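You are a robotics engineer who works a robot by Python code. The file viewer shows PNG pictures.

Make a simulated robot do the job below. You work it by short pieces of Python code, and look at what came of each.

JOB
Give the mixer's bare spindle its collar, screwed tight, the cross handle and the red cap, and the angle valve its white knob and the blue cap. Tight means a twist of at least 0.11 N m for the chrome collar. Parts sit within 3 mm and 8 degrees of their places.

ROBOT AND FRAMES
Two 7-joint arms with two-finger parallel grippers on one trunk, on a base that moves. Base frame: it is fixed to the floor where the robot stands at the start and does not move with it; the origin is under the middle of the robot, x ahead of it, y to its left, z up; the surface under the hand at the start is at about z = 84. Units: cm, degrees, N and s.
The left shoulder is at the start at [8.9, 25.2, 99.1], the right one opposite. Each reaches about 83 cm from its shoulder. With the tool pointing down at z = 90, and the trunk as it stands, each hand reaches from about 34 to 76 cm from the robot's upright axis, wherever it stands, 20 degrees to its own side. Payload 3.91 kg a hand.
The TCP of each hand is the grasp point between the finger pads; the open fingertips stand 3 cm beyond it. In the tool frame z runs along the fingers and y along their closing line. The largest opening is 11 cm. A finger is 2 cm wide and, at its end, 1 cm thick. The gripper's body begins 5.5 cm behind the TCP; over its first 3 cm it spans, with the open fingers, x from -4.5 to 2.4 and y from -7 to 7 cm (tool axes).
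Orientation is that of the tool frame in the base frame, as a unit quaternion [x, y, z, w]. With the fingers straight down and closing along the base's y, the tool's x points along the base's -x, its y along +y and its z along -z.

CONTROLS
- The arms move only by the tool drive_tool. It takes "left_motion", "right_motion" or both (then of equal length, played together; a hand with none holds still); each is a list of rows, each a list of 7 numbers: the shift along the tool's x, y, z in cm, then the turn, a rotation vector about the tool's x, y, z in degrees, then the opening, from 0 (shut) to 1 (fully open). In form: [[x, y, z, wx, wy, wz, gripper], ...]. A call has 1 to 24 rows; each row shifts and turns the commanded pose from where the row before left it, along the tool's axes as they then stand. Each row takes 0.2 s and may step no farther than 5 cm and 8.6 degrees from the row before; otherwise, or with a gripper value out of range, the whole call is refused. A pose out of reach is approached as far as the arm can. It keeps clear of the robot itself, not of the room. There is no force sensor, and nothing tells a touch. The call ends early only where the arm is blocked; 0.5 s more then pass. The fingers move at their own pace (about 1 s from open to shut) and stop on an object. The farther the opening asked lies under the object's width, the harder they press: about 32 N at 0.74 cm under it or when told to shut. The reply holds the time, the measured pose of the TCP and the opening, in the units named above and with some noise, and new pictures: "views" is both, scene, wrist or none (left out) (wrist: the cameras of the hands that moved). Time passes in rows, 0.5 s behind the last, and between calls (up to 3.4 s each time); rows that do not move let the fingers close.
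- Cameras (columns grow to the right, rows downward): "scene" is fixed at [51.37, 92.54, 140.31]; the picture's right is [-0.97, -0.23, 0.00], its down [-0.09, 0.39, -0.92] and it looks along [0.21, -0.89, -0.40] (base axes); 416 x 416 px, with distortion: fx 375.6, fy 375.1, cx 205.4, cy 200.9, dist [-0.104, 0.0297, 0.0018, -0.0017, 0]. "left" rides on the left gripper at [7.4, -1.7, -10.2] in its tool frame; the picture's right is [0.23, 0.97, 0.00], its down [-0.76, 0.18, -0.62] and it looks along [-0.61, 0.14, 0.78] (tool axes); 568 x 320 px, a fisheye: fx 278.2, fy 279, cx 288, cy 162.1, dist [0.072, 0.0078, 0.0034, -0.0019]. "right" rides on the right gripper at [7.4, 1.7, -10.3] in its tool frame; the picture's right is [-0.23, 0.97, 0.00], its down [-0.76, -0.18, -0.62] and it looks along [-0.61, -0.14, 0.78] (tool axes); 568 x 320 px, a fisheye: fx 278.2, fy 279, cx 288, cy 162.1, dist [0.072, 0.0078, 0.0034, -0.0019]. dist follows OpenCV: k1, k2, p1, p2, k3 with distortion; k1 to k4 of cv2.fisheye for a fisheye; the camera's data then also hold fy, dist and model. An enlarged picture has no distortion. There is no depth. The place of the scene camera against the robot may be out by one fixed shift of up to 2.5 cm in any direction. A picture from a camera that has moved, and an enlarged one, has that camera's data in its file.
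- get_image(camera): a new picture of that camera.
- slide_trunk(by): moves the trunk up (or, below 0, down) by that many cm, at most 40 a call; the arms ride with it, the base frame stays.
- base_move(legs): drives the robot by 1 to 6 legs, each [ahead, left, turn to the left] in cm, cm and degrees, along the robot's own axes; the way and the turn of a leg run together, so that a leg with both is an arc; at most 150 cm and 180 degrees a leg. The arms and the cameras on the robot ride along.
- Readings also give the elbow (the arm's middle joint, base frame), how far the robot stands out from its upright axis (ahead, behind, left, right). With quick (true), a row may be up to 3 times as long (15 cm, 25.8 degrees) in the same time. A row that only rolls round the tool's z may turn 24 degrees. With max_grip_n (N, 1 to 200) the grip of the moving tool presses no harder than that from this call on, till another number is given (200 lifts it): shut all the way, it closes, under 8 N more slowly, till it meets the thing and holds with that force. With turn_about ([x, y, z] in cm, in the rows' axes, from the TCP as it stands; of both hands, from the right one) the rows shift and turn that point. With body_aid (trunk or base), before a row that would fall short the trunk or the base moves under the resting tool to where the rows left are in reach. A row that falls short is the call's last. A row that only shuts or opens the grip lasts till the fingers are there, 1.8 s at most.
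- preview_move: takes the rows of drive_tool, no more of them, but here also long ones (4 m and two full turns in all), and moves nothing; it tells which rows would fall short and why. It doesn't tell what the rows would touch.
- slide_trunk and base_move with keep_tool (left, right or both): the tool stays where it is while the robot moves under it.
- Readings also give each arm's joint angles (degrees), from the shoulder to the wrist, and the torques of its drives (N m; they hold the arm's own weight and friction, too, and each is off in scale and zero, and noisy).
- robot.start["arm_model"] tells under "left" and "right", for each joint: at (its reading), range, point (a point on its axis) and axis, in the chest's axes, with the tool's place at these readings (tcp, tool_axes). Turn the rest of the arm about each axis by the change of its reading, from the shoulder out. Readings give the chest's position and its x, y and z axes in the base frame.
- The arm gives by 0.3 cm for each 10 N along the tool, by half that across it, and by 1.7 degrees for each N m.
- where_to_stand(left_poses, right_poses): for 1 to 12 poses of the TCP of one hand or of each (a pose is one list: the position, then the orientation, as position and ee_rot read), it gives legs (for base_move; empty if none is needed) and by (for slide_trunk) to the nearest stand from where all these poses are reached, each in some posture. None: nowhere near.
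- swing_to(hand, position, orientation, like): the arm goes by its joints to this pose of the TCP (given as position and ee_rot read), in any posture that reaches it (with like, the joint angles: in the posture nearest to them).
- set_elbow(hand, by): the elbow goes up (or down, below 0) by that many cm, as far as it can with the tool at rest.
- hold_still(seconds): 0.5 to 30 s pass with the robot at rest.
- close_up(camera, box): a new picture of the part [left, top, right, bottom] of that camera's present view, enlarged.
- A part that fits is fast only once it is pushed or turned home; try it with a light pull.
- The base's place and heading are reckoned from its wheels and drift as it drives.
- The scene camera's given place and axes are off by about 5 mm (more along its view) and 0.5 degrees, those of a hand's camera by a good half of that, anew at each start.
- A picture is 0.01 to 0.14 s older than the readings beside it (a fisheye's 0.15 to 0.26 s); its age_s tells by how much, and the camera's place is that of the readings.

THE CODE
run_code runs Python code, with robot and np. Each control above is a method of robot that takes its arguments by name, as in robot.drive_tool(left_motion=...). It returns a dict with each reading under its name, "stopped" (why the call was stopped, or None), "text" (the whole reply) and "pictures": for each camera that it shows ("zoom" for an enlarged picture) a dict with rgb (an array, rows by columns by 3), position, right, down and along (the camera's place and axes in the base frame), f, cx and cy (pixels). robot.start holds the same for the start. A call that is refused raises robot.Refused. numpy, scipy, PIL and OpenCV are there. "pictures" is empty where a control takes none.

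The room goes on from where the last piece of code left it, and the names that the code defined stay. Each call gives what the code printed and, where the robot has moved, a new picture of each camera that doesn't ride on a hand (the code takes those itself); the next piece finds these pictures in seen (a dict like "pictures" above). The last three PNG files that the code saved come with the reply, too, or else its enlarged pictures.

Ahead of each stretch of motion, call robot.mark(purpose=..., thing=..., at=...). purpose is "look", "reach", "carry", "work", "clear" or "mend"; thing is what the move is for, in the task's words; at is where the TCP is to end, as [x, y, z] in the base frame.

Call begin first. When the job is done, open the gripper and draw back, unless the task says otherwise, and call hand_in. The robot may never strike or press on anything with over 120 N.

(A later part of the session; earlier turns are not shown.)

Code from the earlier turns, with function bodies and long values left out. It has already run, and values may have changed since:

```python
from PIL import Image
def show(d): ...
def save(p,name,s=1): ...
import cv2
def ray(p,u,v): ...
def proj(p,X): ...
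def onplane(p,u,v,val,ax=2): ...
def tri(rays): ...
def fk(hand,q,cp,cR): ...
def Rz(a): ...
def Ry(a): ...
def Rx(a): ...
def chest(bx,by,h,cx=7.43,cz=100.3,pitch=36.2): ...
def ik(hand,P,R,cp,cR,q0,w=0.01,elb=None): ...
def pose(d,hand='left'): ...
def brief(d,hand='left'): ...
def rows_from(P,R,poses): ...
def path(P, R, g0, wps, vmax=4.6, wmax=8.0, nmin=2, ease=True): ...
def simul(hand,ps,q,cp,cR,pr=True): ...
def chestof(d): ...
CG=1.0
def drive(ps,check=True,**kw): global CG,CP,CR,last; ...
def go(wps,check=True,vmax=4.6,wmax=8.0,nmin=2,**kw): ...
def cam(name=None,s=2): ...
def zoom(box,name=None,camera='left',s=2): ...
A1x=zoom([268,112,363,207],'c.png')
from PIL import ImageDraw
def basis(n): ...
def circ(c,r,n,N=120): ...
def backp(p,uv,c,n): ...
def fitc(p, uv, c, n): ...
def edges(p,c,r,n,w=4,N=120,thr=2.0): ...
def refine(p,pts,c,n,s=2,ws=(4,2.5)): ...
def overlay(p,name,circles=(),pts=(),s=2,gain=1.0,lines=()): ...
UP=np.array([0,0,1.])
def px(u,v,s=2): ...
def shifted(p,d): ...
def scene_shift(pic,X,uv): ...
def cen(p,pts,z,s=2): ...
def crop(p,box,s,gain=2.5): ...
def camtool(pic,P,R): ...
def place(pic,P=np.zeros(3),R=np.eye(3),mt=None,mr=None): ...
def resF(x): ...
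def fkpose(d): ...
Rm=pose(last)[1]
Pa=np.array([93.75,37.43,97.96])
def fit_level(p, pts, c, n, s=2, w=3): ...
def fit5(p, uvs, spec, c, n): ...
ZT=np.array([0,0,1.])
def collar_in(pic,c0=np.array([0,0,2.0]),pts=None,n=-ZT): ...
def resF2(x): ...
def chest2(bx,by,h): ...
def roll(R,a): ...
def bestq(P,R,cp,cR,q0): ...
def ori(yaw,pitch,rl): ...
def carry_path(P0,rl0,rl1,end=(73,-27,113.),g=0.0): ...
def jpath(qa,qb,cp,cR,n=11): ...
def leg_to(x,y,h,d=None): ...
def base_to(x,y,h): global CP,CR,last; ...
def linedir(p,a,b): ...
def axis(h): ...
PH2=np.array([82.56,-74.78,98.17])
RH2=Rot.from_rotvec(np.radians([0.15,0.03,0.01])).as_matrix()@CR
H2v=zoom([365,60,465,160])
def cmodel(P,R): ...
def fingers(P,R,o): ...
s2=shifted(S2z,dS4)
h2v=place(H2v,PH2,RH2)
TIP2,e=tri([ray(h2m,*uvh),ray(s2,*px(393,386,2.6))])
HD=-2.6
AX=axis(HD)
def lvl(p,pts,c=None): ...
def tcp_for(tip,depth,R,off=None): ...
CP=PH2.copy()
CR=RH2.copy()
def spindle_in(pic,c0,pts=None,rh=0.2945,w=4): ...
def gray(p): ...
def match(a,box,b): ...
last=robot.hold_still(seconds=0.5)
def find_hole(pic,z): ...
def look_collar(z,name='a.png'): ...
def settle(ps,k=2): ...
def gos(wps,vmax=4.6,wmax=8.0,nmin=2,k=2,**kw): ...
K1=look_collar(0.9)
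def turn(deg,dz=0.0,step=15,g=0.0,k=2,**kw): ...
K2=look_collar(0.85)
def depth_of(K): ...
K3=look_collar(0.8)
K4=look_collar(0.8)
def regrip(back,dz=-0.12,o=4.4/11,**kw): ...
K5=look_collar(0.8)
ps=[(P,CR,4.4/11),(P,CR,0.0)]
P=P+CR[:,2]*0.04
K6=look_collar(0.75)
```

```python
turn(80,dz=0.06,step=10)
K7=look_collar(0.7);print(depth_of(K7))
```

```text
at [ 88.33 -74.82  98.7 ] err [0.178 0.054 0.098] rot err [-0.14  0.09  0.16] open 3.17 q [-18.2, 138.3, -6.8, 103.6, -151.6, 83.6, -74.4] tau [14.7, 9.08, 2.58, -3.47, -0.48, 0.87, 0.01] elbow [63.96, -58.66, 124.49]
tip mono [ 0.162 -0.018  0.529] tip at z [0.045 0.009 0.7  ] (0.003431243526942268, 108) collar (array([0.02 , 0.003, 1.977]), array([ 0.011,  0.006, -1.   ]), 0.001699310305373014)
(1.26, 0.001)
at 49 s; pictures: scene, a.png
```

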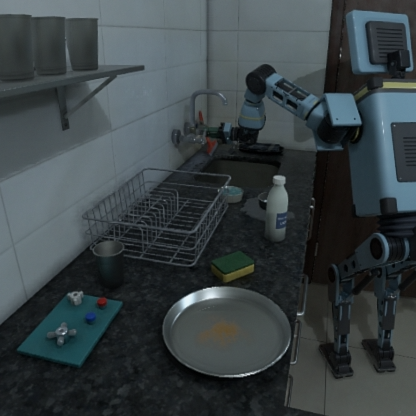

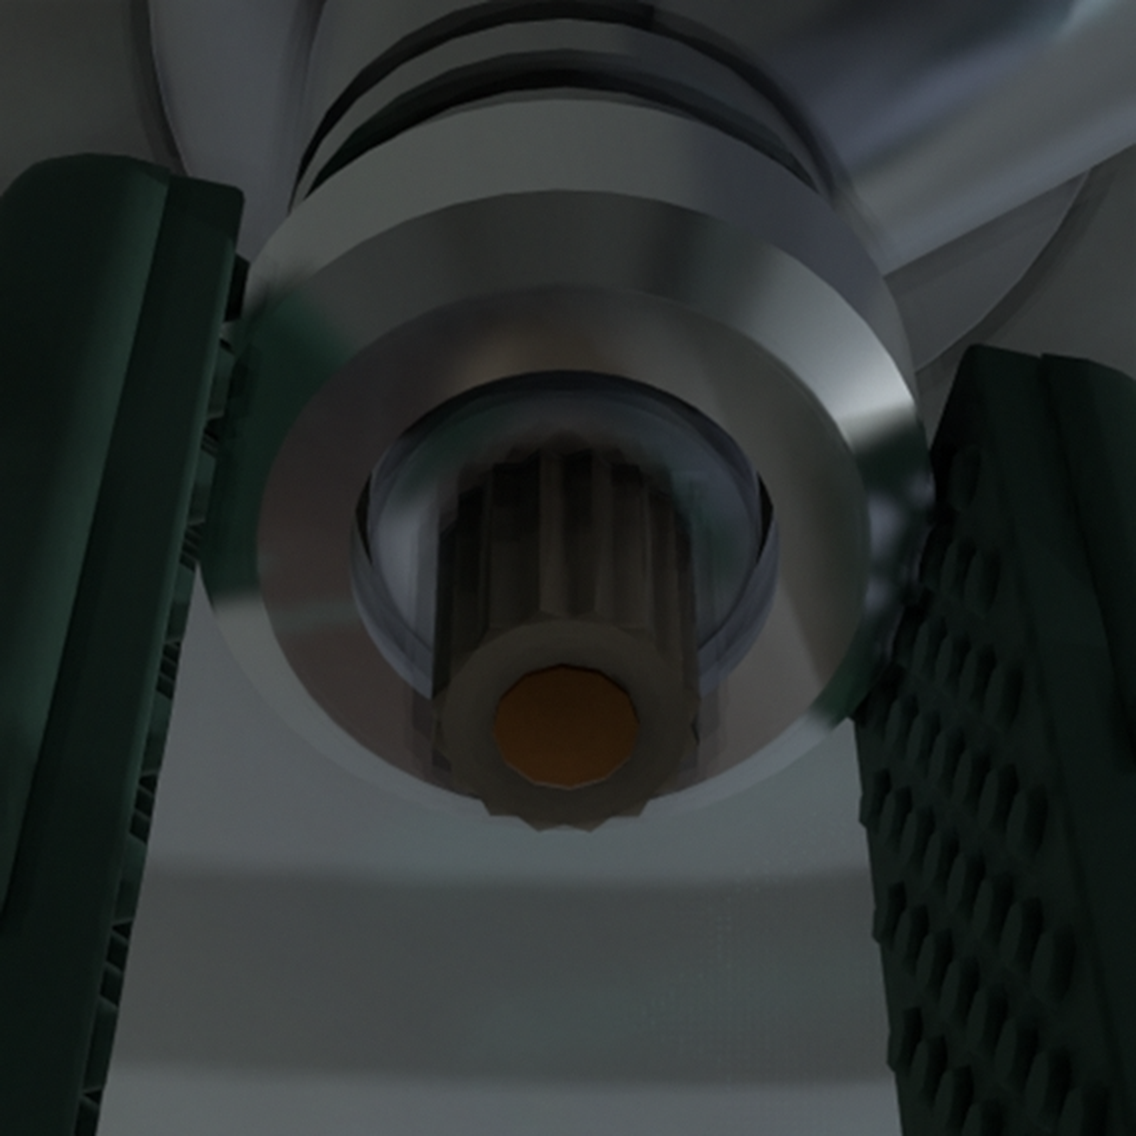

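```python
turn(50,dz=0.03,step=10)
K8=look_collar(0.7);print(depth_of(K8))
```

```text
at [ 88.34 -74.83  98.68] err [0.158 0.045 0.078] rot err [ 0.05 -0.14  0.12] open 3.17 q [-18.7, 137.4, -5.9, 103.2, -152.2, 84.2, -125.0] tau [14.76, 8.47, 3.08, -3.69, -0.63, 0.94, 0.01] elbow [64.17, -58.19, 124.7]
tip mono [ 0.197 -0.035  0.458] tip at z [0.031 0.002 0.7  ] (0.004090806969714589, 119) collar (array([-0.023,  0.007,  2.064]), array([ 0.021,  0.014, -1.   ]), 0.004118565258830864)
(1.32, 0.008)
at 51 s; pictures: scene, a.png
```

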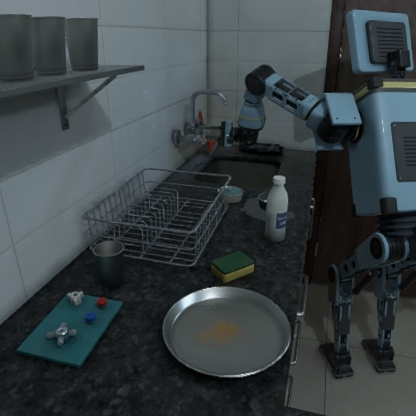

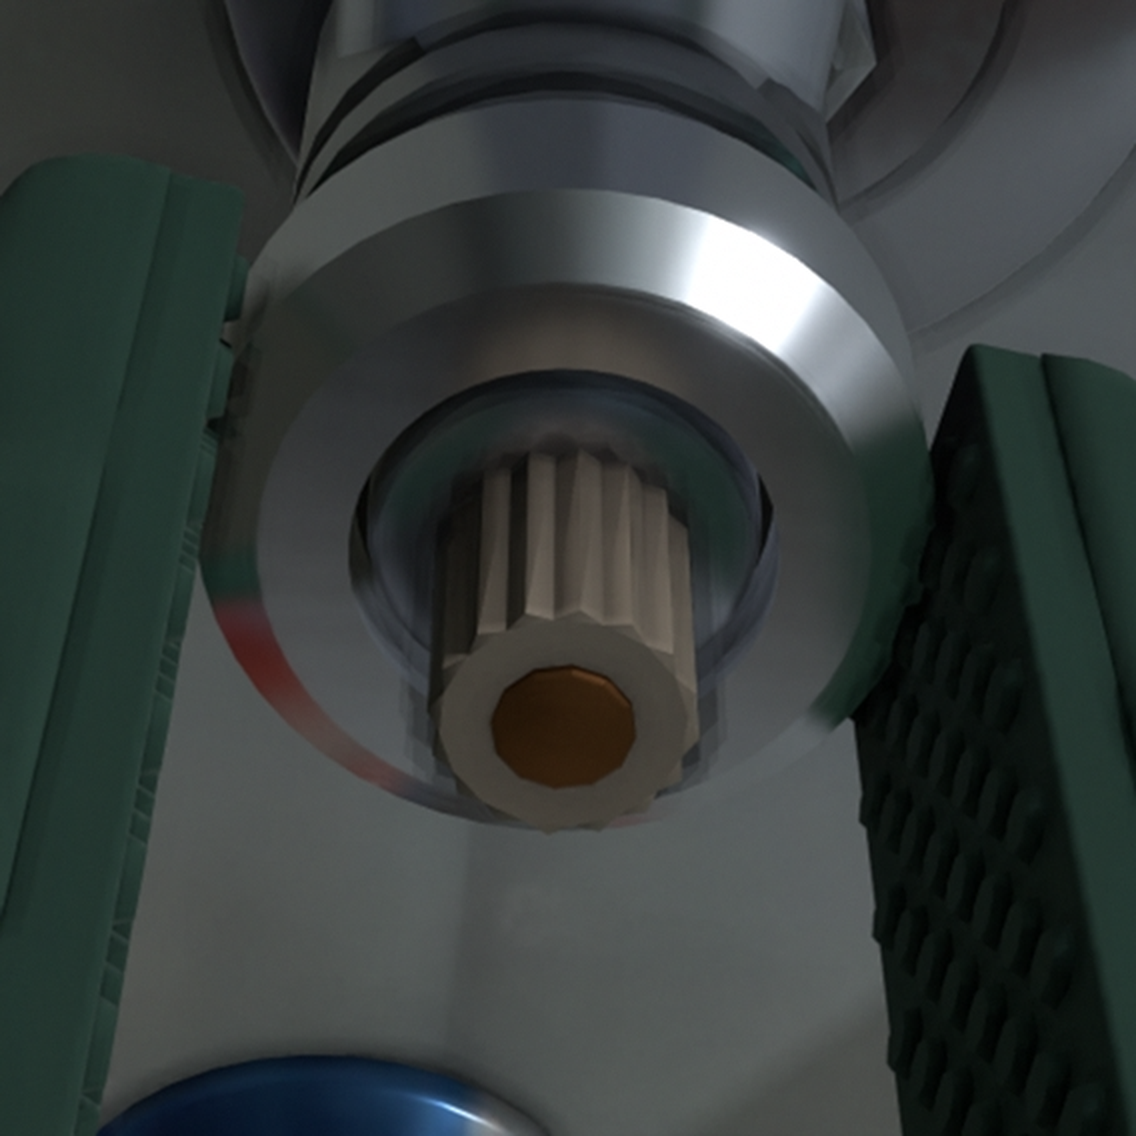

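```python
turn(42,dz=0.02,step=8.5)
K9=look_collar(0.7);print(depth_of(K9))
```

```text
at [ 88.26 -74.79  98.53] err [ 0.058  0.086 -0.072] rot err [-0.18 -0.04 -0.07] open 3.17 q [-19.6, 143.6, -10.9, 103.5, -148.4, 80.7, -160.9] tau [15.93, 8.34, 1.75, -3.93, -0.31, 0.8, -0.04] elbow [62.34, -60.81, 125.61]
tip mono [ 0.184 -0.041  0.442] tip at z [ 0.006 -0.002  0.7  ] (0.004188871306338188, 120) collar (array([ 0.025, -0.002,  1.966]), array([ 0.006, -0.001, -1.   ]), 0.0016051873607491052)
(1.304, 0.002)
at 52 s; pictures: scene, a.png
```

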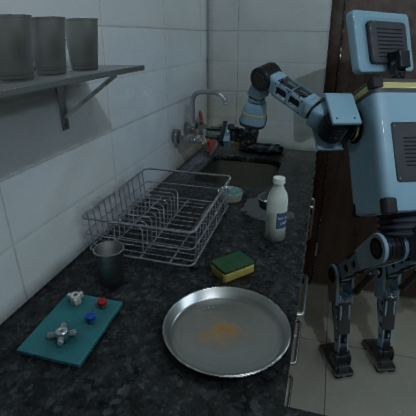

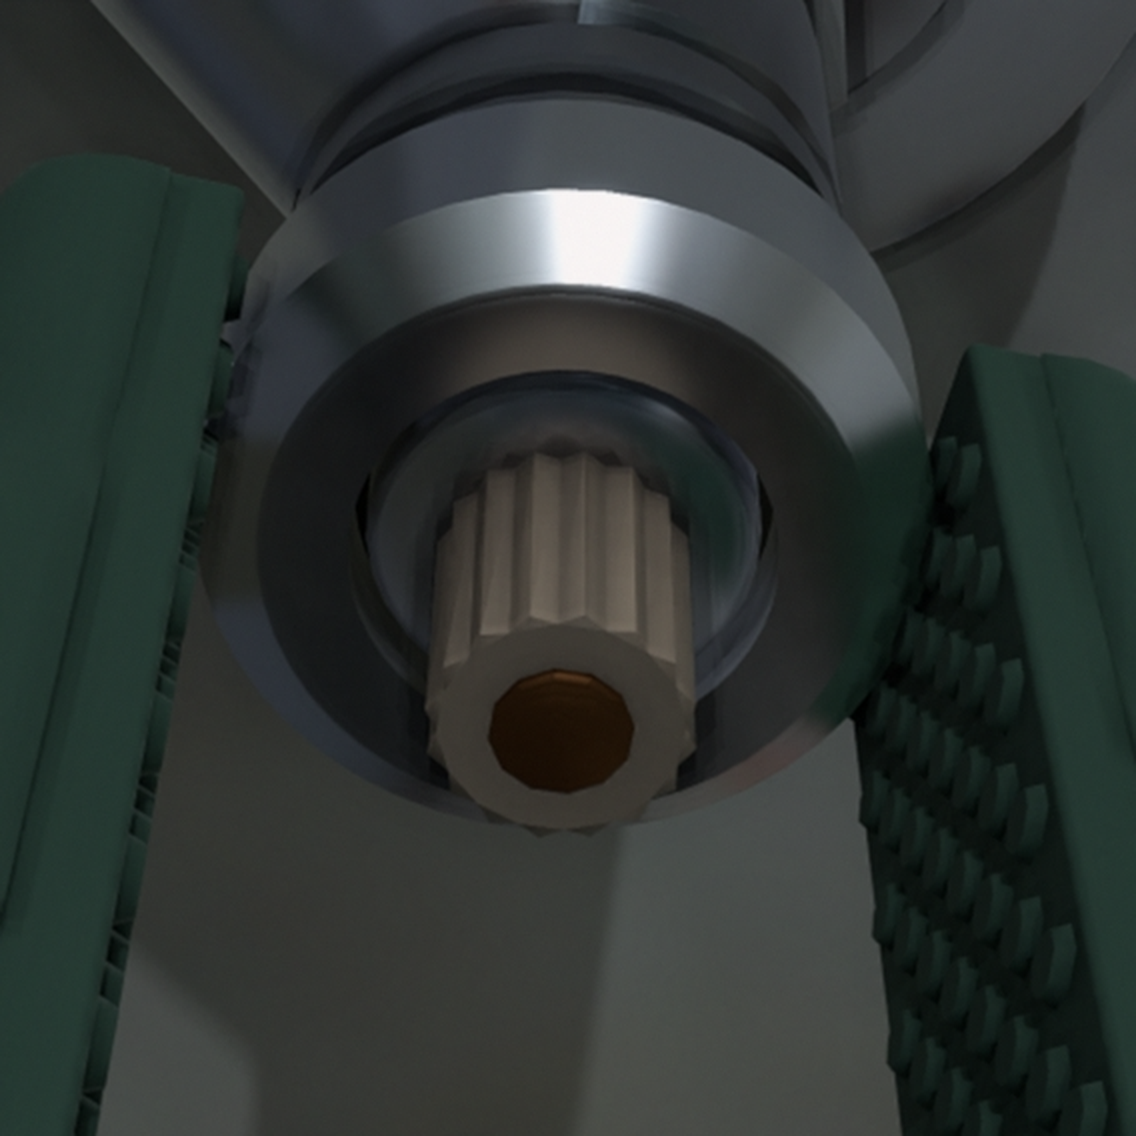

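```python
regrip(320,dz=0.0)
K10=look_collar(0.7);print(depth_of(K10))
```

```text
at [ 88.27 -74.81  98.49] err [ 0.068  0.066 -0.112] rot err [-0.46 -0.01  0.01] open 4.36 q [-19.5, 120.8, 9.1, 103.3, -164.7, 90.7, 137.0] tau [13.16, 9.22, 5.47, -2.86, -0.81, 0.7, -0.05] elbow [67.5, -51.66, 119.89]
tip mono [ 0.145 -0.054  0.455] tip at z [-0.025 -0.017  0.7  ] (0.0024269240635179656, 120) collar (array([-0.006, -0.013,  1.973]), array([ 0.003, -0.006, -1.   ]), 0.001560560126516286)
(1.304, 0.0)
at 56 s; pictures: scene, a.png
```

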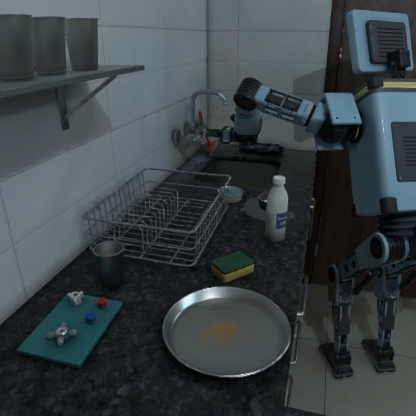

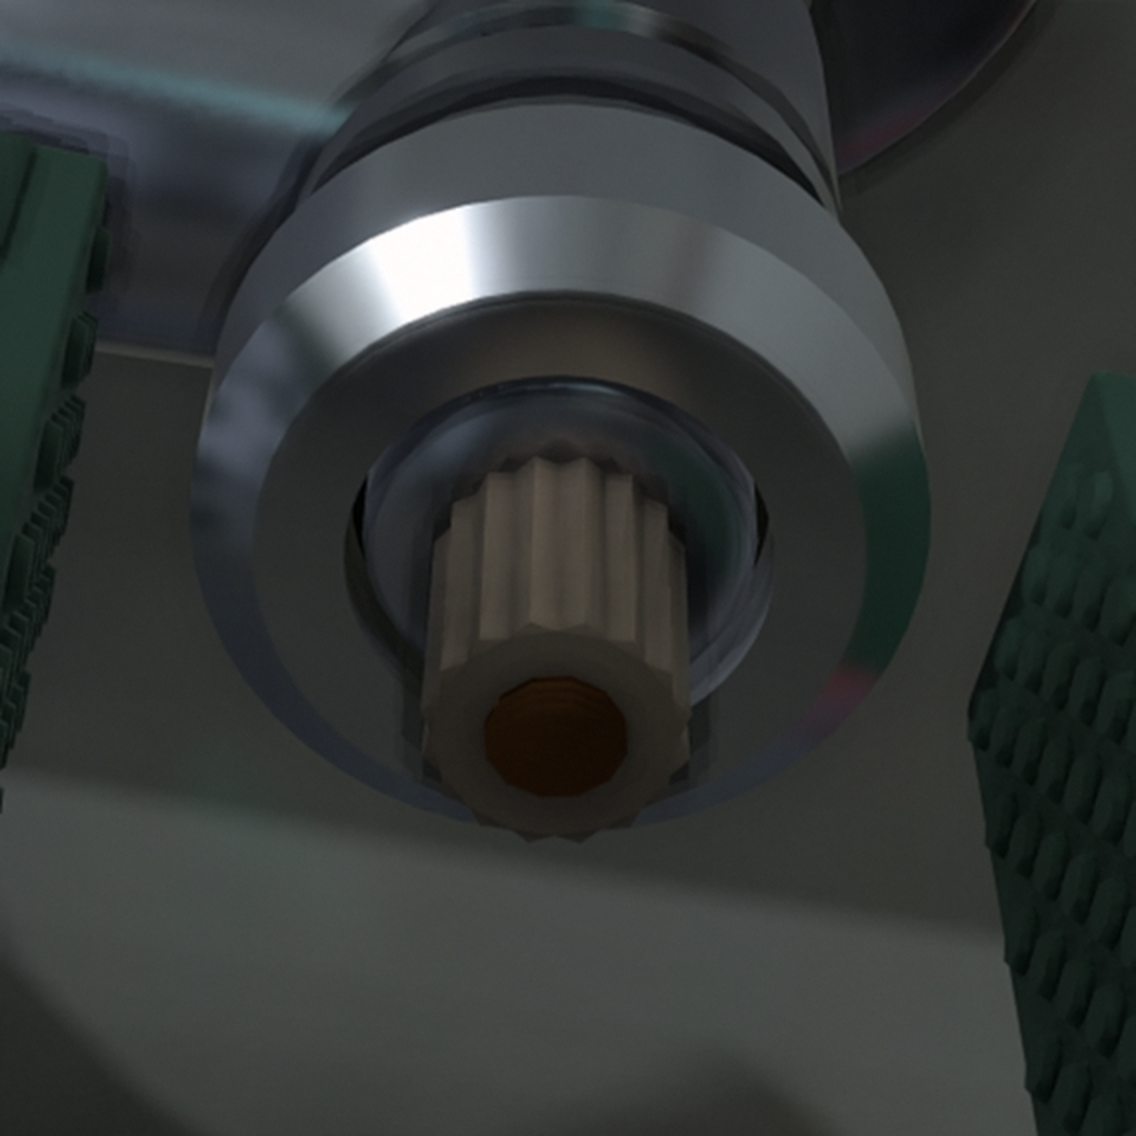

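```python
ps=[(CP,CR,0.0)]+[(CP,CR@Rz(12*i),0.0) for i in range(1,6)]
drive(ps);tot=60
while tot<150 and abs(last['left_joint torques'][6])<0.2:
    turn(24,step=8,k=0);tot+=24
print(tot)
last=robot.hold_still(seconds=0.5);print(last['left_joint torques'])
K11=look_collar(0.65);print(depth_of(K11))
```

```text
at [ 88.3  -74.76  98.52] err [ 0.098  0.116 -0.082] rot err [-0.44 -0.08  0.13] open 3.22 q [-18.3, 137.2, -5.9, 103.3, -152.4, 84.3, 93.1] tau [15.44, 8.84, 2.75, -4.06, -0.39, 0.63, -0.22] elbow [64.23, -58.42, 124.67]
60
[15.1, 9.36, 3.12, -3.89, -0.55, 0.87, -0.04]
tip mono [ 0.166 -0.044  0.423] tip at z [ 0.009 -0.009  0.65 ] (0.002418108753976994, 120) collar (array([ 0.029, -0.007,  1.962]), array([-0.006, -0.006, -1.   ]), 0.001837398697110637)
(1.33, 0.002)
at 59 s; pictures: scene, a.png
```

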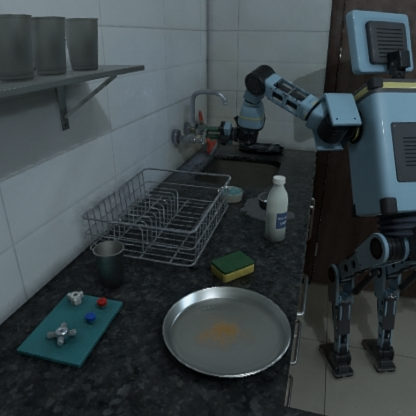

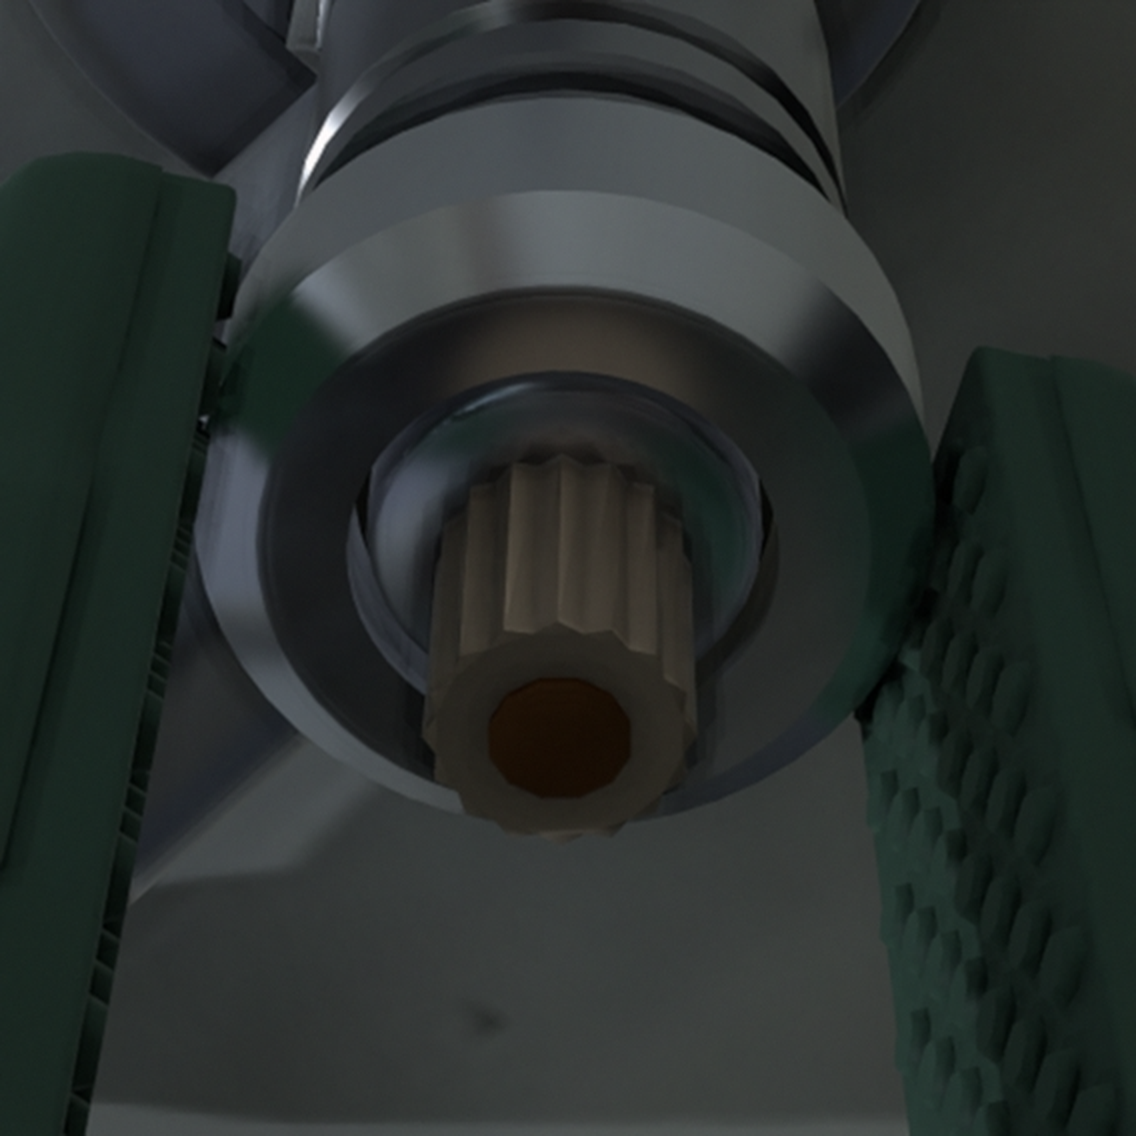

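```python
for i in range(2):
    turn(24,step=8,k=0);tot+=24
    if abs(last['left_joint torques'][6])>0.35: break
print(tot)
K12=look_collar(0.65);print(depth_of(K12))
```

```text
at [ 88.2  -74.83  98.54] err [-0.002  0.046 -0.062] rot err [-0.28  0.16  0.35] open 3.27 q [-19.0, 137.8, -6.1, 102.9, -151.6, 83.8, 69.6] tau [14.66, 9.01, 3.51, -3.81, -0.75, 0.66, -0.18] elbow [64.0, -58.6, 124.47]
at [ 88.2  -74.81  98.53] err [-0.002  0.066 -0.072] rot err [-0.55 -0.16 -0.09] open 3.25 q [-18.6, 137.1, -6.0, 103.3, -152.8, 84.2, 45.4] tau [14.77, 8.87, 2.4, -3.11, -0.21, 1.01, -0.25] elbow [64.27, -58.19, 124.58]
108
tip mono [ 0.084 -0.029  0.387] tip at z [-0.101  0.012  0.65 ] (0.003196477251807328, 114) collar (array([-0.01 ,  0.011,  1.958]), array([ 0.016,  0.017, -1.   ]), 0.00547184425366487)
(1.454, 0.024)
at 61 s; pictures: scene, a.png
```

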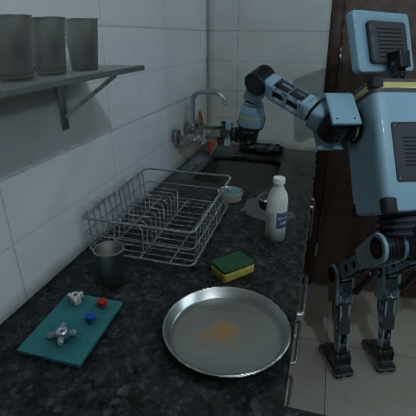

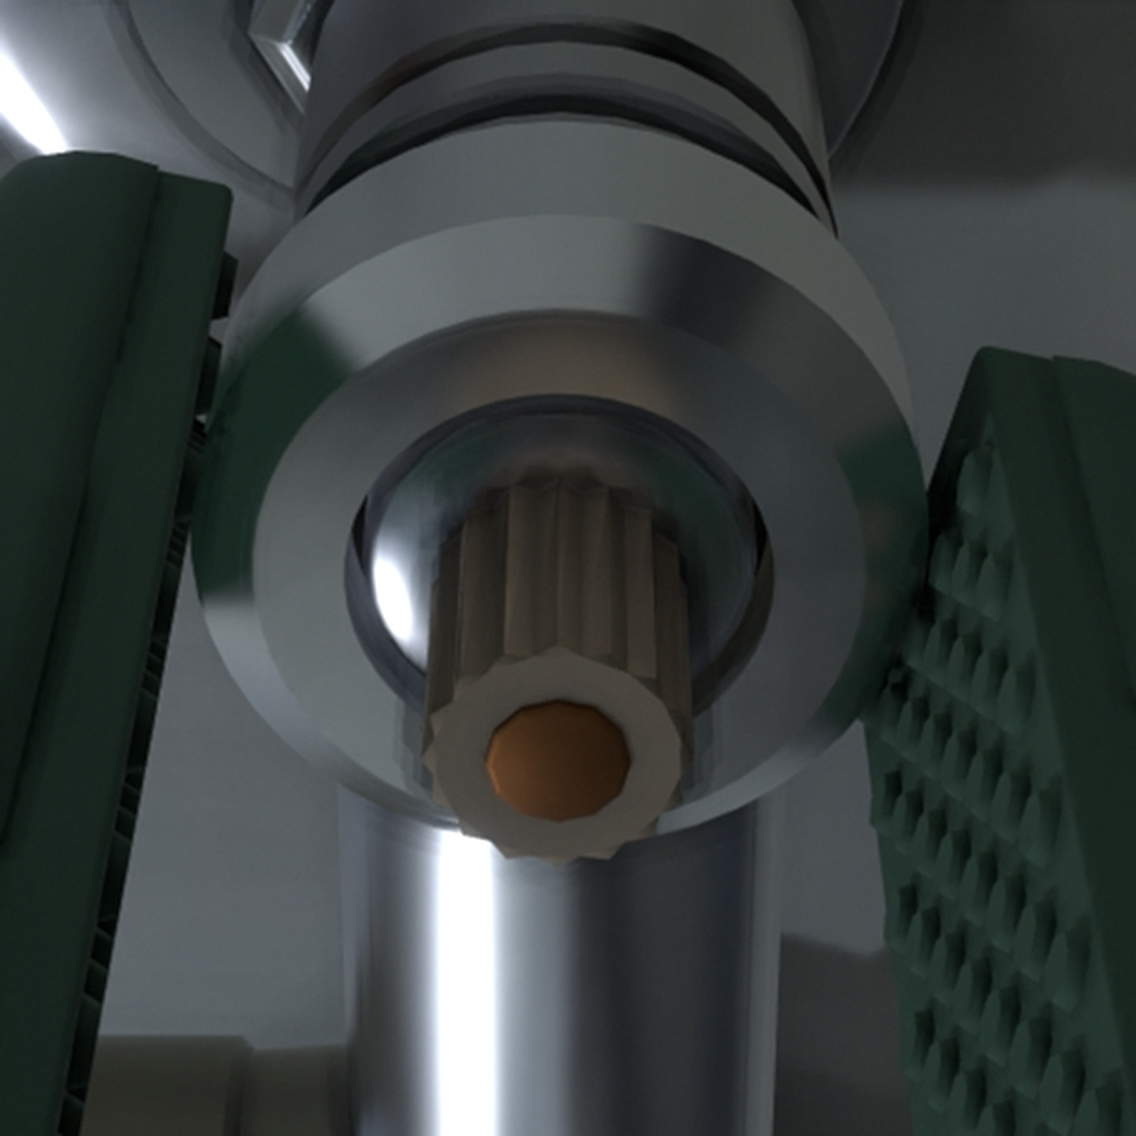

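```python
CC=np.array([-0.09,0,1.97])
K12=look_collar(0.65,None);print(depth_of(K12))
drive([(CP,CR,0.0)]+[(CP,CR@Rz(5*i),0.0) for i in range(1,4)],max_grip_n=30)
p=zoom([240,85,336,181],'a.png')
for x in(-0.05,-0.1,-0.15,-0.2):
    try: print(collar_in(p,c0=np.array([x,0,1.97])))
    except Exception as e: print(e)
```

```text
tip mono [ 0.093 -0.031  0.374] tip at z [-0.101  0.012  0.65 ] (0.003299360951750957, 114) collar (array([-0.084,  0.003,  1.963]), array([-0.002,  0.001, -1.   ]), 0.0014667480716866743)
(1.337, 0.002)
at [ 88.2  -74.82  98.54] err [-0.002  0.056 -0.062] rot err [-0.39 -0.03  0.03] open 3.18 q [-19.0, 138.3, -6.7, 103.1, -151.6, 83.5, 31.2] tau [15.3, 8.72, 2.36, -3.39, -0.28, 0.7, -0.14] elbow [64.0, -58.73, 124.96]
(array([-0.032,  0.01 ,  1.962]), array([-0.008,  0.002, -1.   ]), 0.0017378548671675986)
(array([-0.035,  0.01 ,  1.965]), array([-0.006,  0.002, -1.   ]), 0.0015882499138819561)
(array([-0.151,  0.005,  2.008]), array([-0.01 ,  0.011, -1.   ]), 0.008818440235230929)
(array([-0.252,  0.018,  2.07 ]), array([ 0.014, -0.005, -1.   ]), 0.00893335865032463)
at 62 s; pictures: scene, a.png
```

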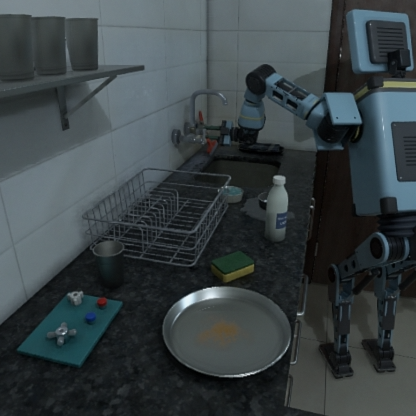

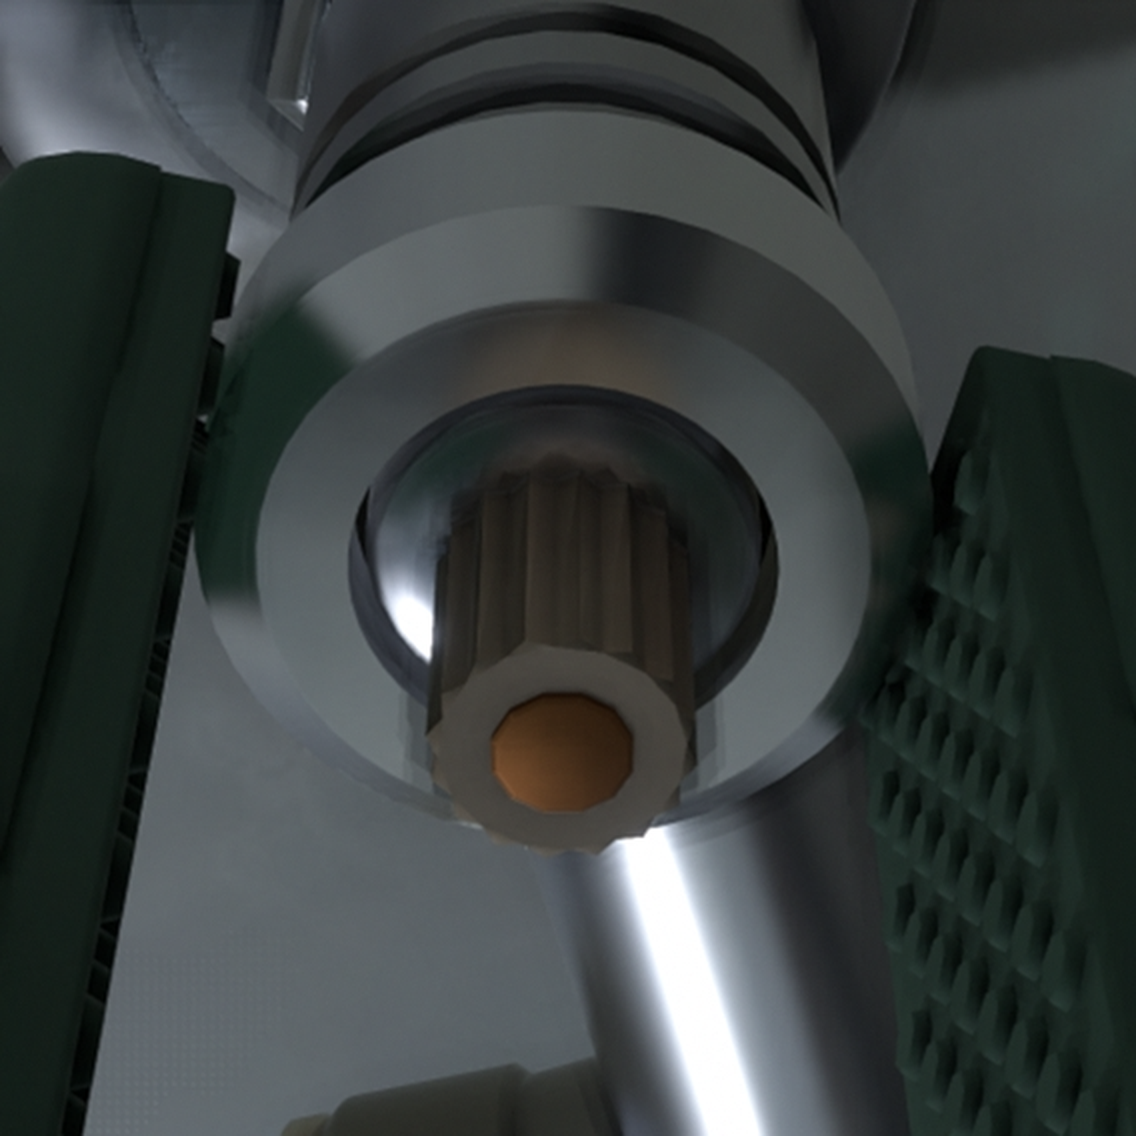

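```python
CC=np.array([-0.035,0.01,1.965])
K13=look_collar(0.65,None);print(depth_of(K13))
def facets(K,off,rad):
    p,o,cc=K;g=place(p);c=cc[0]+off*cc[1];uv=edges(g,c,rad,cc[1],2,N=900,thr=3)
    X=backp(g,uv,c,cc[1])-c;t=np.arctan2(X[:,1],X[:,0]);r_=np.linalg.norm(X,axis=1)
    A=np.c_[np.ones(len(t)),np.cos(t),np.sin(t),np.cos(2*t),np.sin(2*t)];r_=r_-A@np.linalg.lstsq(A,r_,rcond=None)[0];r_=np.clip(r_,-.006,.006)
    z={k:np.mean(r_*np.exp(1j*k*t)) for k in range(12,80)};k=max(z,key=lambda k:abs(z[k]))
    return k,round(abs(z[k]),4),round(np.degrees(np.angle(z[k]))/k,2)
for nm,K in(('K1',K1),('K2',K2),('K3',K3),('K4',K4),('K6',K6),('K7',K7),('K9',K9),('K10',K10),('K11',K11),('K12',K12),('K13',K13)):
    print(nm,depth_of(K),facets(K,0,0.95),facets(K,-0.25,1.65))
```

```text
tip mono [ 0.123 -0.021  0.394] tip at z [-0.056  0.019  0.65 ] (0.0034783248123794464, 112) collar (array([-0.03 ,  0.009,  1.958]), array([-0.01 ,  0.002, -1.   ]), 0.0016074719042058483)
(1.329, 0.002)
K1 (1.005, 0.003) (48, np.float64(0.0005), np.float64(-0.42)) (48, np.float64(0.0005), np.float64(-0.62))
K2 (1.079, 0.003) (48, np.float64(0.0004), np.float64(-0.92)) (48, np.float64(0.0006), np.float64(-1.01))
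K3 (1.127, 0.001) (19, np.float64(0.0004), np.float64(-5.94)) (48, np.float64(0.0007), np.float64(-1.38))
K4 (1.172, 0.001) (13, np.float64(0.0005), np.float64(3.65)) (48, np.float64(0.0006), np.float64(-1.53))
K6 (1.233, 0.0) (48, np.float64(0.0004), np.float64(0.42)) (31, np.float64(0.0004), np.float64(-3.29))
K7 (1.26, 0.001) (15, np.float64(0.0005), np.float64(6.03)) (48, np.float64(0.0004), np.float64(0.43))
K9 (1.304, 0.002) (48, np.float64(0.0004), np.float64(0.14)) (48, np.float64(0.0005), np.float64(0.3))
K10 (1.304, 0.0) (16, np.float64(0.0004), np.float64(-4.05)) (48, np.float64(0.0008), np.float64(3.45))
K11 (1.33, 0.002) (48, np.float64(0.0004), np.float64(-0.76)) (48, np.float64(0.0007), np.float64(-1.64))
K12 (1.337, 0.002) (13, np.float64(0.0003), np.float64(-11.71)) (48, np.float64(0.0007), np.float64(0.99))
K13 (1.329, 0.002) (48, np.float64(0.0004), np.float64(0.31)) (48, np.float64(0.0006), np.float64(0.68))
at 62 s; pictures: 193_zoom.png
```

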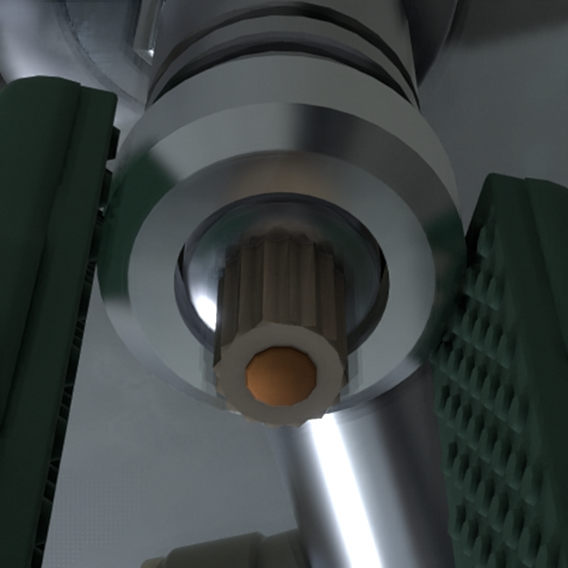

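```python
def roll_of(R,h):  # roll in ori() terms for a level tool
    M=ori(h,90,0).T@R;return np.degrees(np.arctan2(M[1,0],M[0,0]))
print(roll_of(CR,HD))
def unwrap_face(pic,R,c,rmax,name,gain=2.5,N=700):
    # face-on view of a plane normal to the tool's z, world up at the top, seen from the robot
    g=place(pic);up=R.T@UP;up[2]=0;up/=np.linalg.norm(up);rt=np.cross(ZT,up)
    s=np.linspace(-rmax,rmax,N);X=c+s[None,:,None]*rt-s[:,None,None]*up
    uv=proj(g,X.reshape(-1,3)).reshape(N,N,2).astype(np.float32)
    im=cv2.remap(pic['rgb'],uv[...,0],uv[...,1],cv2.INTER_CUBIC)
    im=Image.fromarray(np.clip(im*gain,0,255).astype(np.uint8));d=ImageDraw.Draw(im)
    for k in range(16):
        a=np.radians(22.5*k);d.line([N/2+.42*N*np.sin(a),N/2-.42*N*np.cos(a),N/2+.5*N*np.sin(a),N/2-.5*N*np.cos(a)],fill='red')
    im.save(name)
unwrap_face(K10[0],ori(HD,90,-184),K10[1][1],0.75,'a.png')
unwrap_face(K9[0],ori(HD,90,136),K9[1][1],0.75,'b.png')
VT2,e=tri([ray(h2v,*px(630,866)),ray(s2,*px(411,236,2.6))]);print(VT2,e,VT2-TIP2)
unwrap_face(H2v,RH2,RH2.T@(VT2-PH2),0.8,'c.png',gain=2)
```

```text
-58.00000000000001
[ 91.79  -88.913  97.739] [0.010653743955862369, 0.010653743955872574] [  2.946 -14.076  -0.888]
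at 62 s; pictures: a.png, b.png, c.png
```

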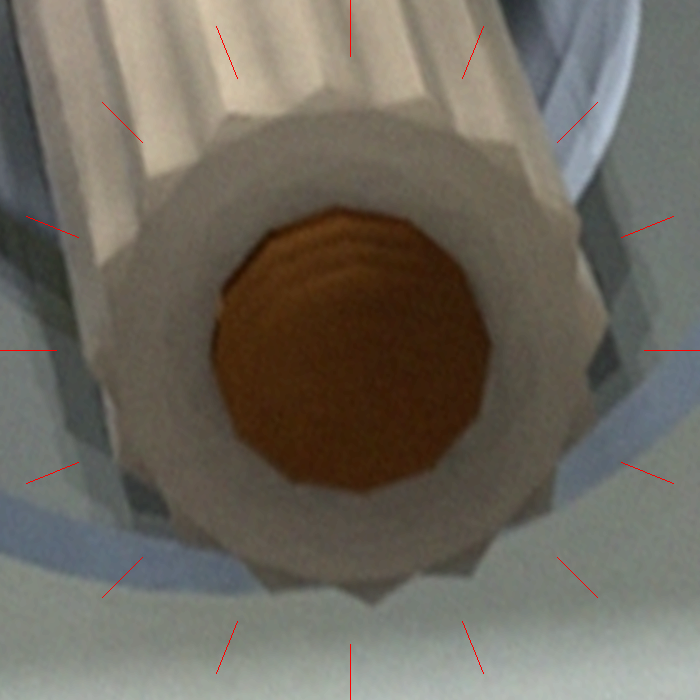

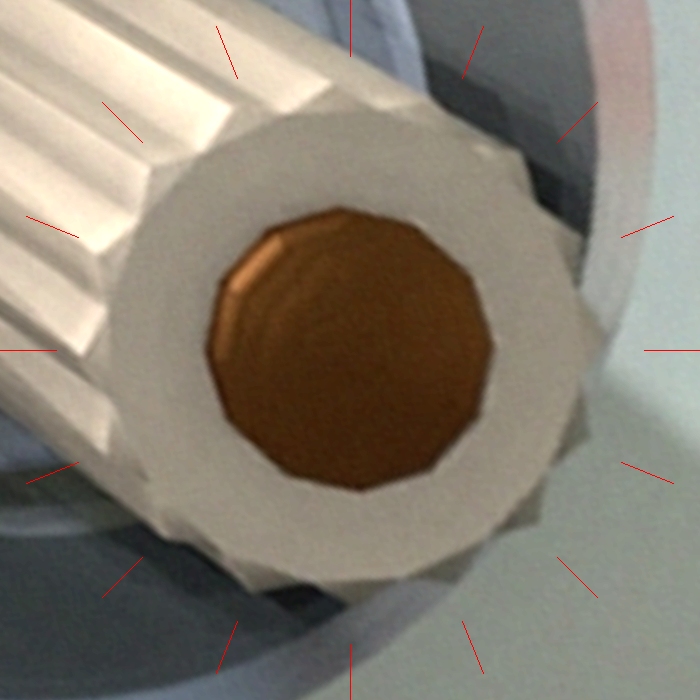

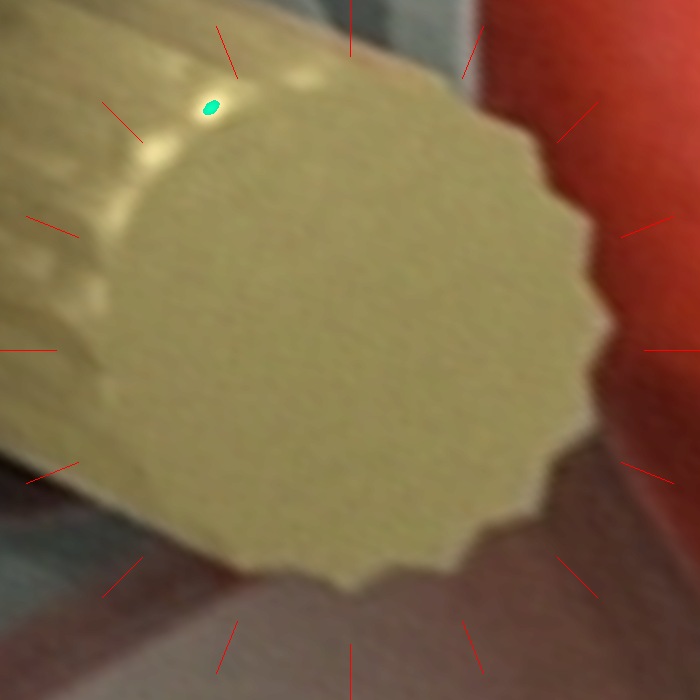

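```python
TIPW=TIP2.copy();BASE_TAP=list(last['robot x, y, heading'])
og=4.6/11
wps=[(CP-7*AX,ori(HD,90,-62),og),(np.array([73,-76,103.]),ori(-8,78,-80),og),(np.array([70,-76,111.]),ori(-12,55,-90),og)]
ps=[(CP,CR,og)]+path(CP,CR,og,wps,vmax=4.0)
print(len(ps),robot.preview_move(left_motion=rows_from(CP,CR,ps))['text'])
o=simul('left',ps,np.array(last['left_joint angles']),*chestof(last))
ax_=place(A1x,Pa,Rm)
for q in((500,287),(222,628),(608,835)): print(onplane(ax_,*px(*q),86.95))
print(cen(ax_,[(491,635),(570,572),(647,628),(570,693)],87.85))
```

```text
10 every row is in reach
[ 88. -75.  99.] [ -19.  139.   -7.  103. -152.   83.   31.] 0.0 elbow [ 64. -59. 125.]
[ 86. -75.  99.] [ -18.  139.   -6.  107. -151.   87.   33.] 0.0 elbow [ 63. -59. 125.]
[ 82. -75.  99.] [ -18.  140.   -4.  113. -149.   93.   36.] 0.0 elbow [ 63. -59. 126.]
[ 79. -75.  99.] [ -15.  139.   -1.  120. -147.   96.   39.] 0.0 elbow [ 63. -58. 127.]
[ 76. -75. 101.] [ -10.  138.    3.  125. -144.   96.   41.] 0.0 elbow [ 63. -57. 128.]
[ 73. -76. 103.] [  -4.  137.    6.  129. -141.   95.   42.] 0.0 elbow [ 63. -54. 129.]
[ 72. -76. 105.] [   3.  134.    8.  131. -135.   92.   38.] 0.0 elbow [ 62. -51. 130.]
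[ 71. -76. 107.] [  11.  131.   11.  131. -126.   88.   32.] 0.0 elbow [ 62. -48. 131.]
[ 70. -76. 110.] [  17.  129.   13.  129. -117.   86.   24.] 0.0 elbow [ 62. -45. 131.]
[ 70. -76. 111.] [  20.  128.   14.  127. -112.   85.   21.] 0.0 elbow [ 62. -44. 131.]
[90.43  42.848 86.95 ]
[91.766 46.607 86.95 ]
[87.957 48.111 86.95 ]
(array([89.211, 45.346, 87.85 ]), np.float64(0.6141347166269836), 0.003346226227327942)
at 62 s; pictures: scene
```

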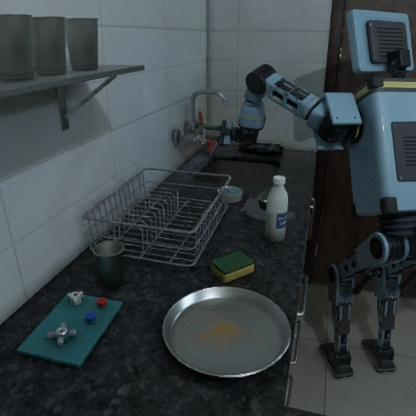

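```python
robot.mark(purpose='clear',thing='chrome collar',at=[70,-76,111])
ok=drive(ps)
overlay(zoom([196,120,231,155],camera='scene'),'a.png',s=2.6,gain=2)
if ok:
    robot.mark(purpose='reach',thing='cross handle',at=[74.4,-19.3,111])
    base_to(14.0,8.5,-70)
    cam('b.png')
```

```text
at [ 69.98 -75.9  110.89] err [-0.02  0.1  -0.11] rot err [-0.23  0.07 -0.02] open 4.57 q [19.0, 124.3, 17.0, 127.7, -113.7, 88.2, 19.3] tau [10.27, 11.08, 6.49, -4.31, -0.85, 0.32, -0.09] elbow [63.38, -43.72, 129.29]
None [15.08, 8.55, -71.2] [ 75.2  -18.71 110.91] [19.0, 124.3, 17.0, 127.7, -113.9, 88.3, 19.5] 4.57
at 68 s; pictures: scene, a.png, b.png
```

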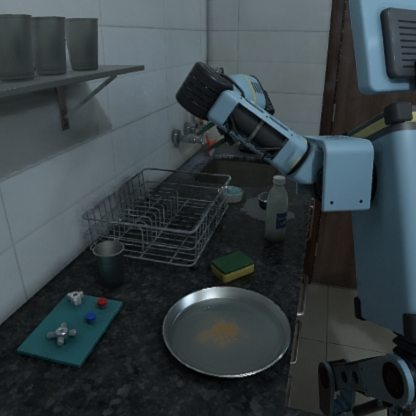

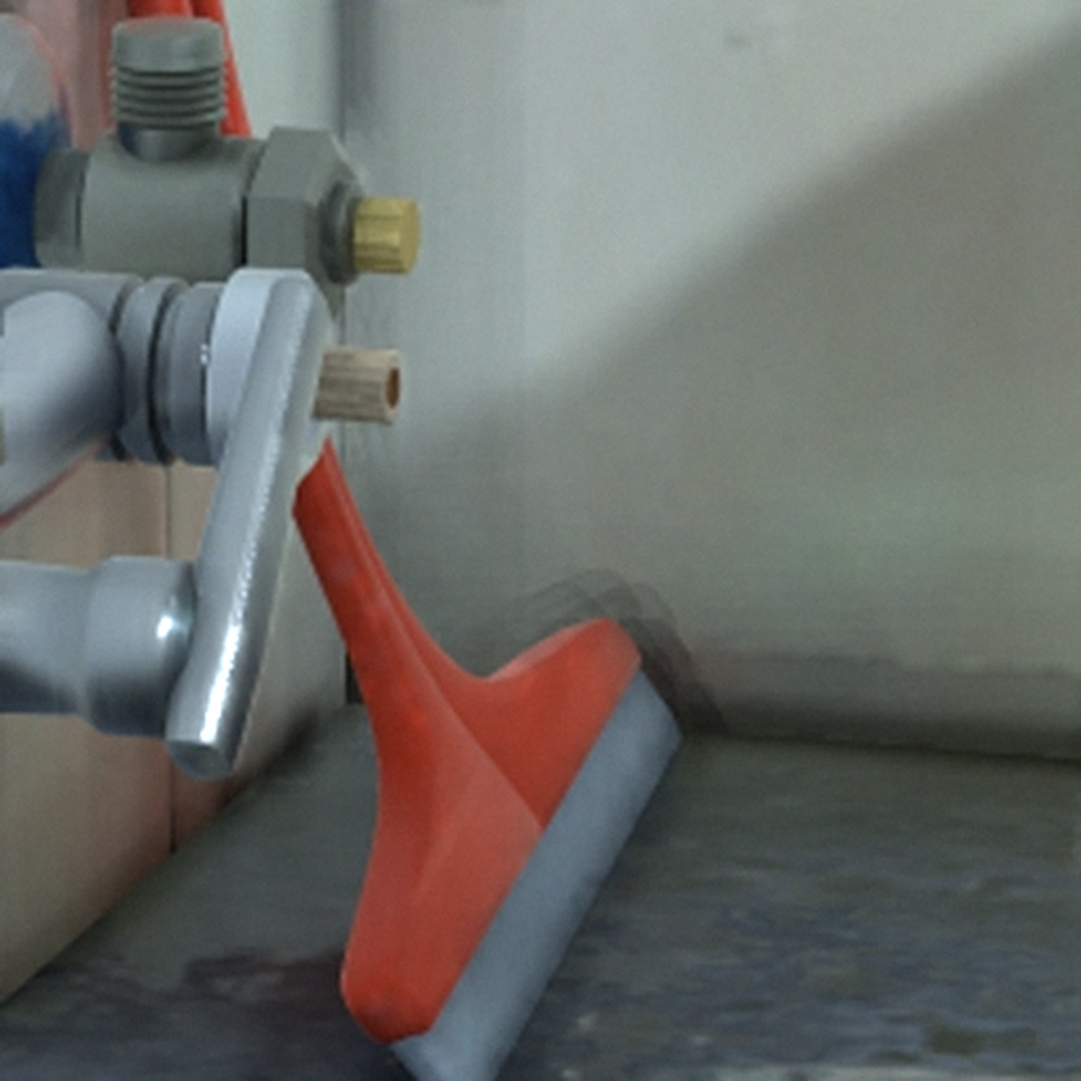

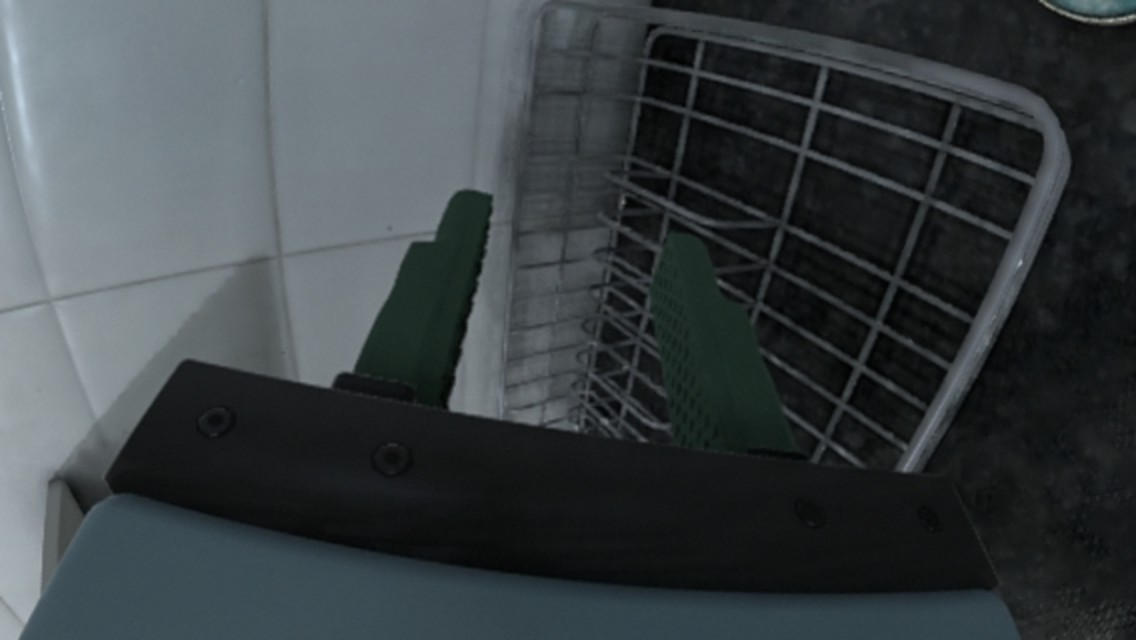

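```python
wps=[(np.array([84,10,108.]),ori(-3,25,-82),5/11),(np.array([88,33,102.]),ori(0,4,-74),5.2/11),(np.array([89.2,44.5,95.]),ori(0,0,-71),5.2/11)]
ps=settle(path(CP,CR,CG,wps))
t=robot.preview_move(left_motion=rows_from(CP,CR,ps))['text'];print(len(ps),t)
o=simul('left',ps,np.array(last['left_joint angles']),*chestof(last))
```

```text
18 every row is in reach
[ 76. -16. 111.] [  26.  120.   12.  129. -113.   89.   15.] 0.0 elbow [ 70.  16. 127.]
[ 78. -12. 111.] [  44.  116.   -3.  130. -110.   89.    7.] 0.0 elbow [ 69.  21. 125.]
[ 79.  -8. 110.] [  60.  120.  -19.  130. -105.   83.   -0.] 0.0 elbow [ 67.  25. 126.]
[ 80.  -4. 110.] [ 70. 126. -31. 129. -99.  78.  -8.] 0.0 elbow [ 64.  29. 126.]
[ 82.   1. 109.] [ 77. 131. -40. 127. -94.  75. -18.] 0.0 elbow [ 62.  32. 126.]
[ 83.   5. 109.] [ 82. 135. -47. 124. -89.  74. -28.] 0.0 elbow [ 60.  34. 125.]
[ 84.   9. 108.] [ 86. 138. -53. 120. -85.  75. -37.] 0.0 elbow [ 58.  35. 125.]
[ 85.  14. 107.] [ 89. 140. -59. 115. -82.  76. -48.] 0.0 elbow [ 57.  37. 124.]
[ 86.  18. 106.] [ 92. 142. -64. 109. -79.  77. -58.] 0.0 elbow [ 56.  38. 123.]
[ 86.  23. 105.] [ 94. 142. -68. 103. -77.  80. -67.] 0.0 elbow [ 55.  38. 122.]
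[ 87.  27. 104.] [ 96. 142. -72.  96. -76.  82. -77.] 0.0 elbow [ 55.  39. 121.]
[ 88.  31. 103.] [ 97. 141. -76.  88. -75.  85. -86.] 0.0 elbow [ 56.  39. 120.]
[ 88.  35. 101.] [ 99. 140. -80.  80. -75.  87. -95.] 0.0 elbow [ 57.  39. 119.]
[89. 39. 99.] [ 102.  138.  -84.   72.  -76.   87. -103.] 0.0 elbow [ 57.  39. 118.]
[89. 43. 96.] [ 105.  136.  -89.   63.  -77.   86. -111.] 0.0 elbow [ 58.  39. 116.]
[89. 44. 95.] [ 106.  134.  -91.   58.  -77.   86. -115.] 0.0 elbow [ 59.  38. 115.]
[89. 44. 95.] [ 106.  134.  -91.   58.  -77.   86. -115.] 0.0 elbow [ 59.  38. 115.]
[89. 44. 95.] [ 106.  134.  -91.   58.  -77.   86. -115.] 0.0 elbow [ 59.  38. 115.]
at 68 s; pictures: scene
```

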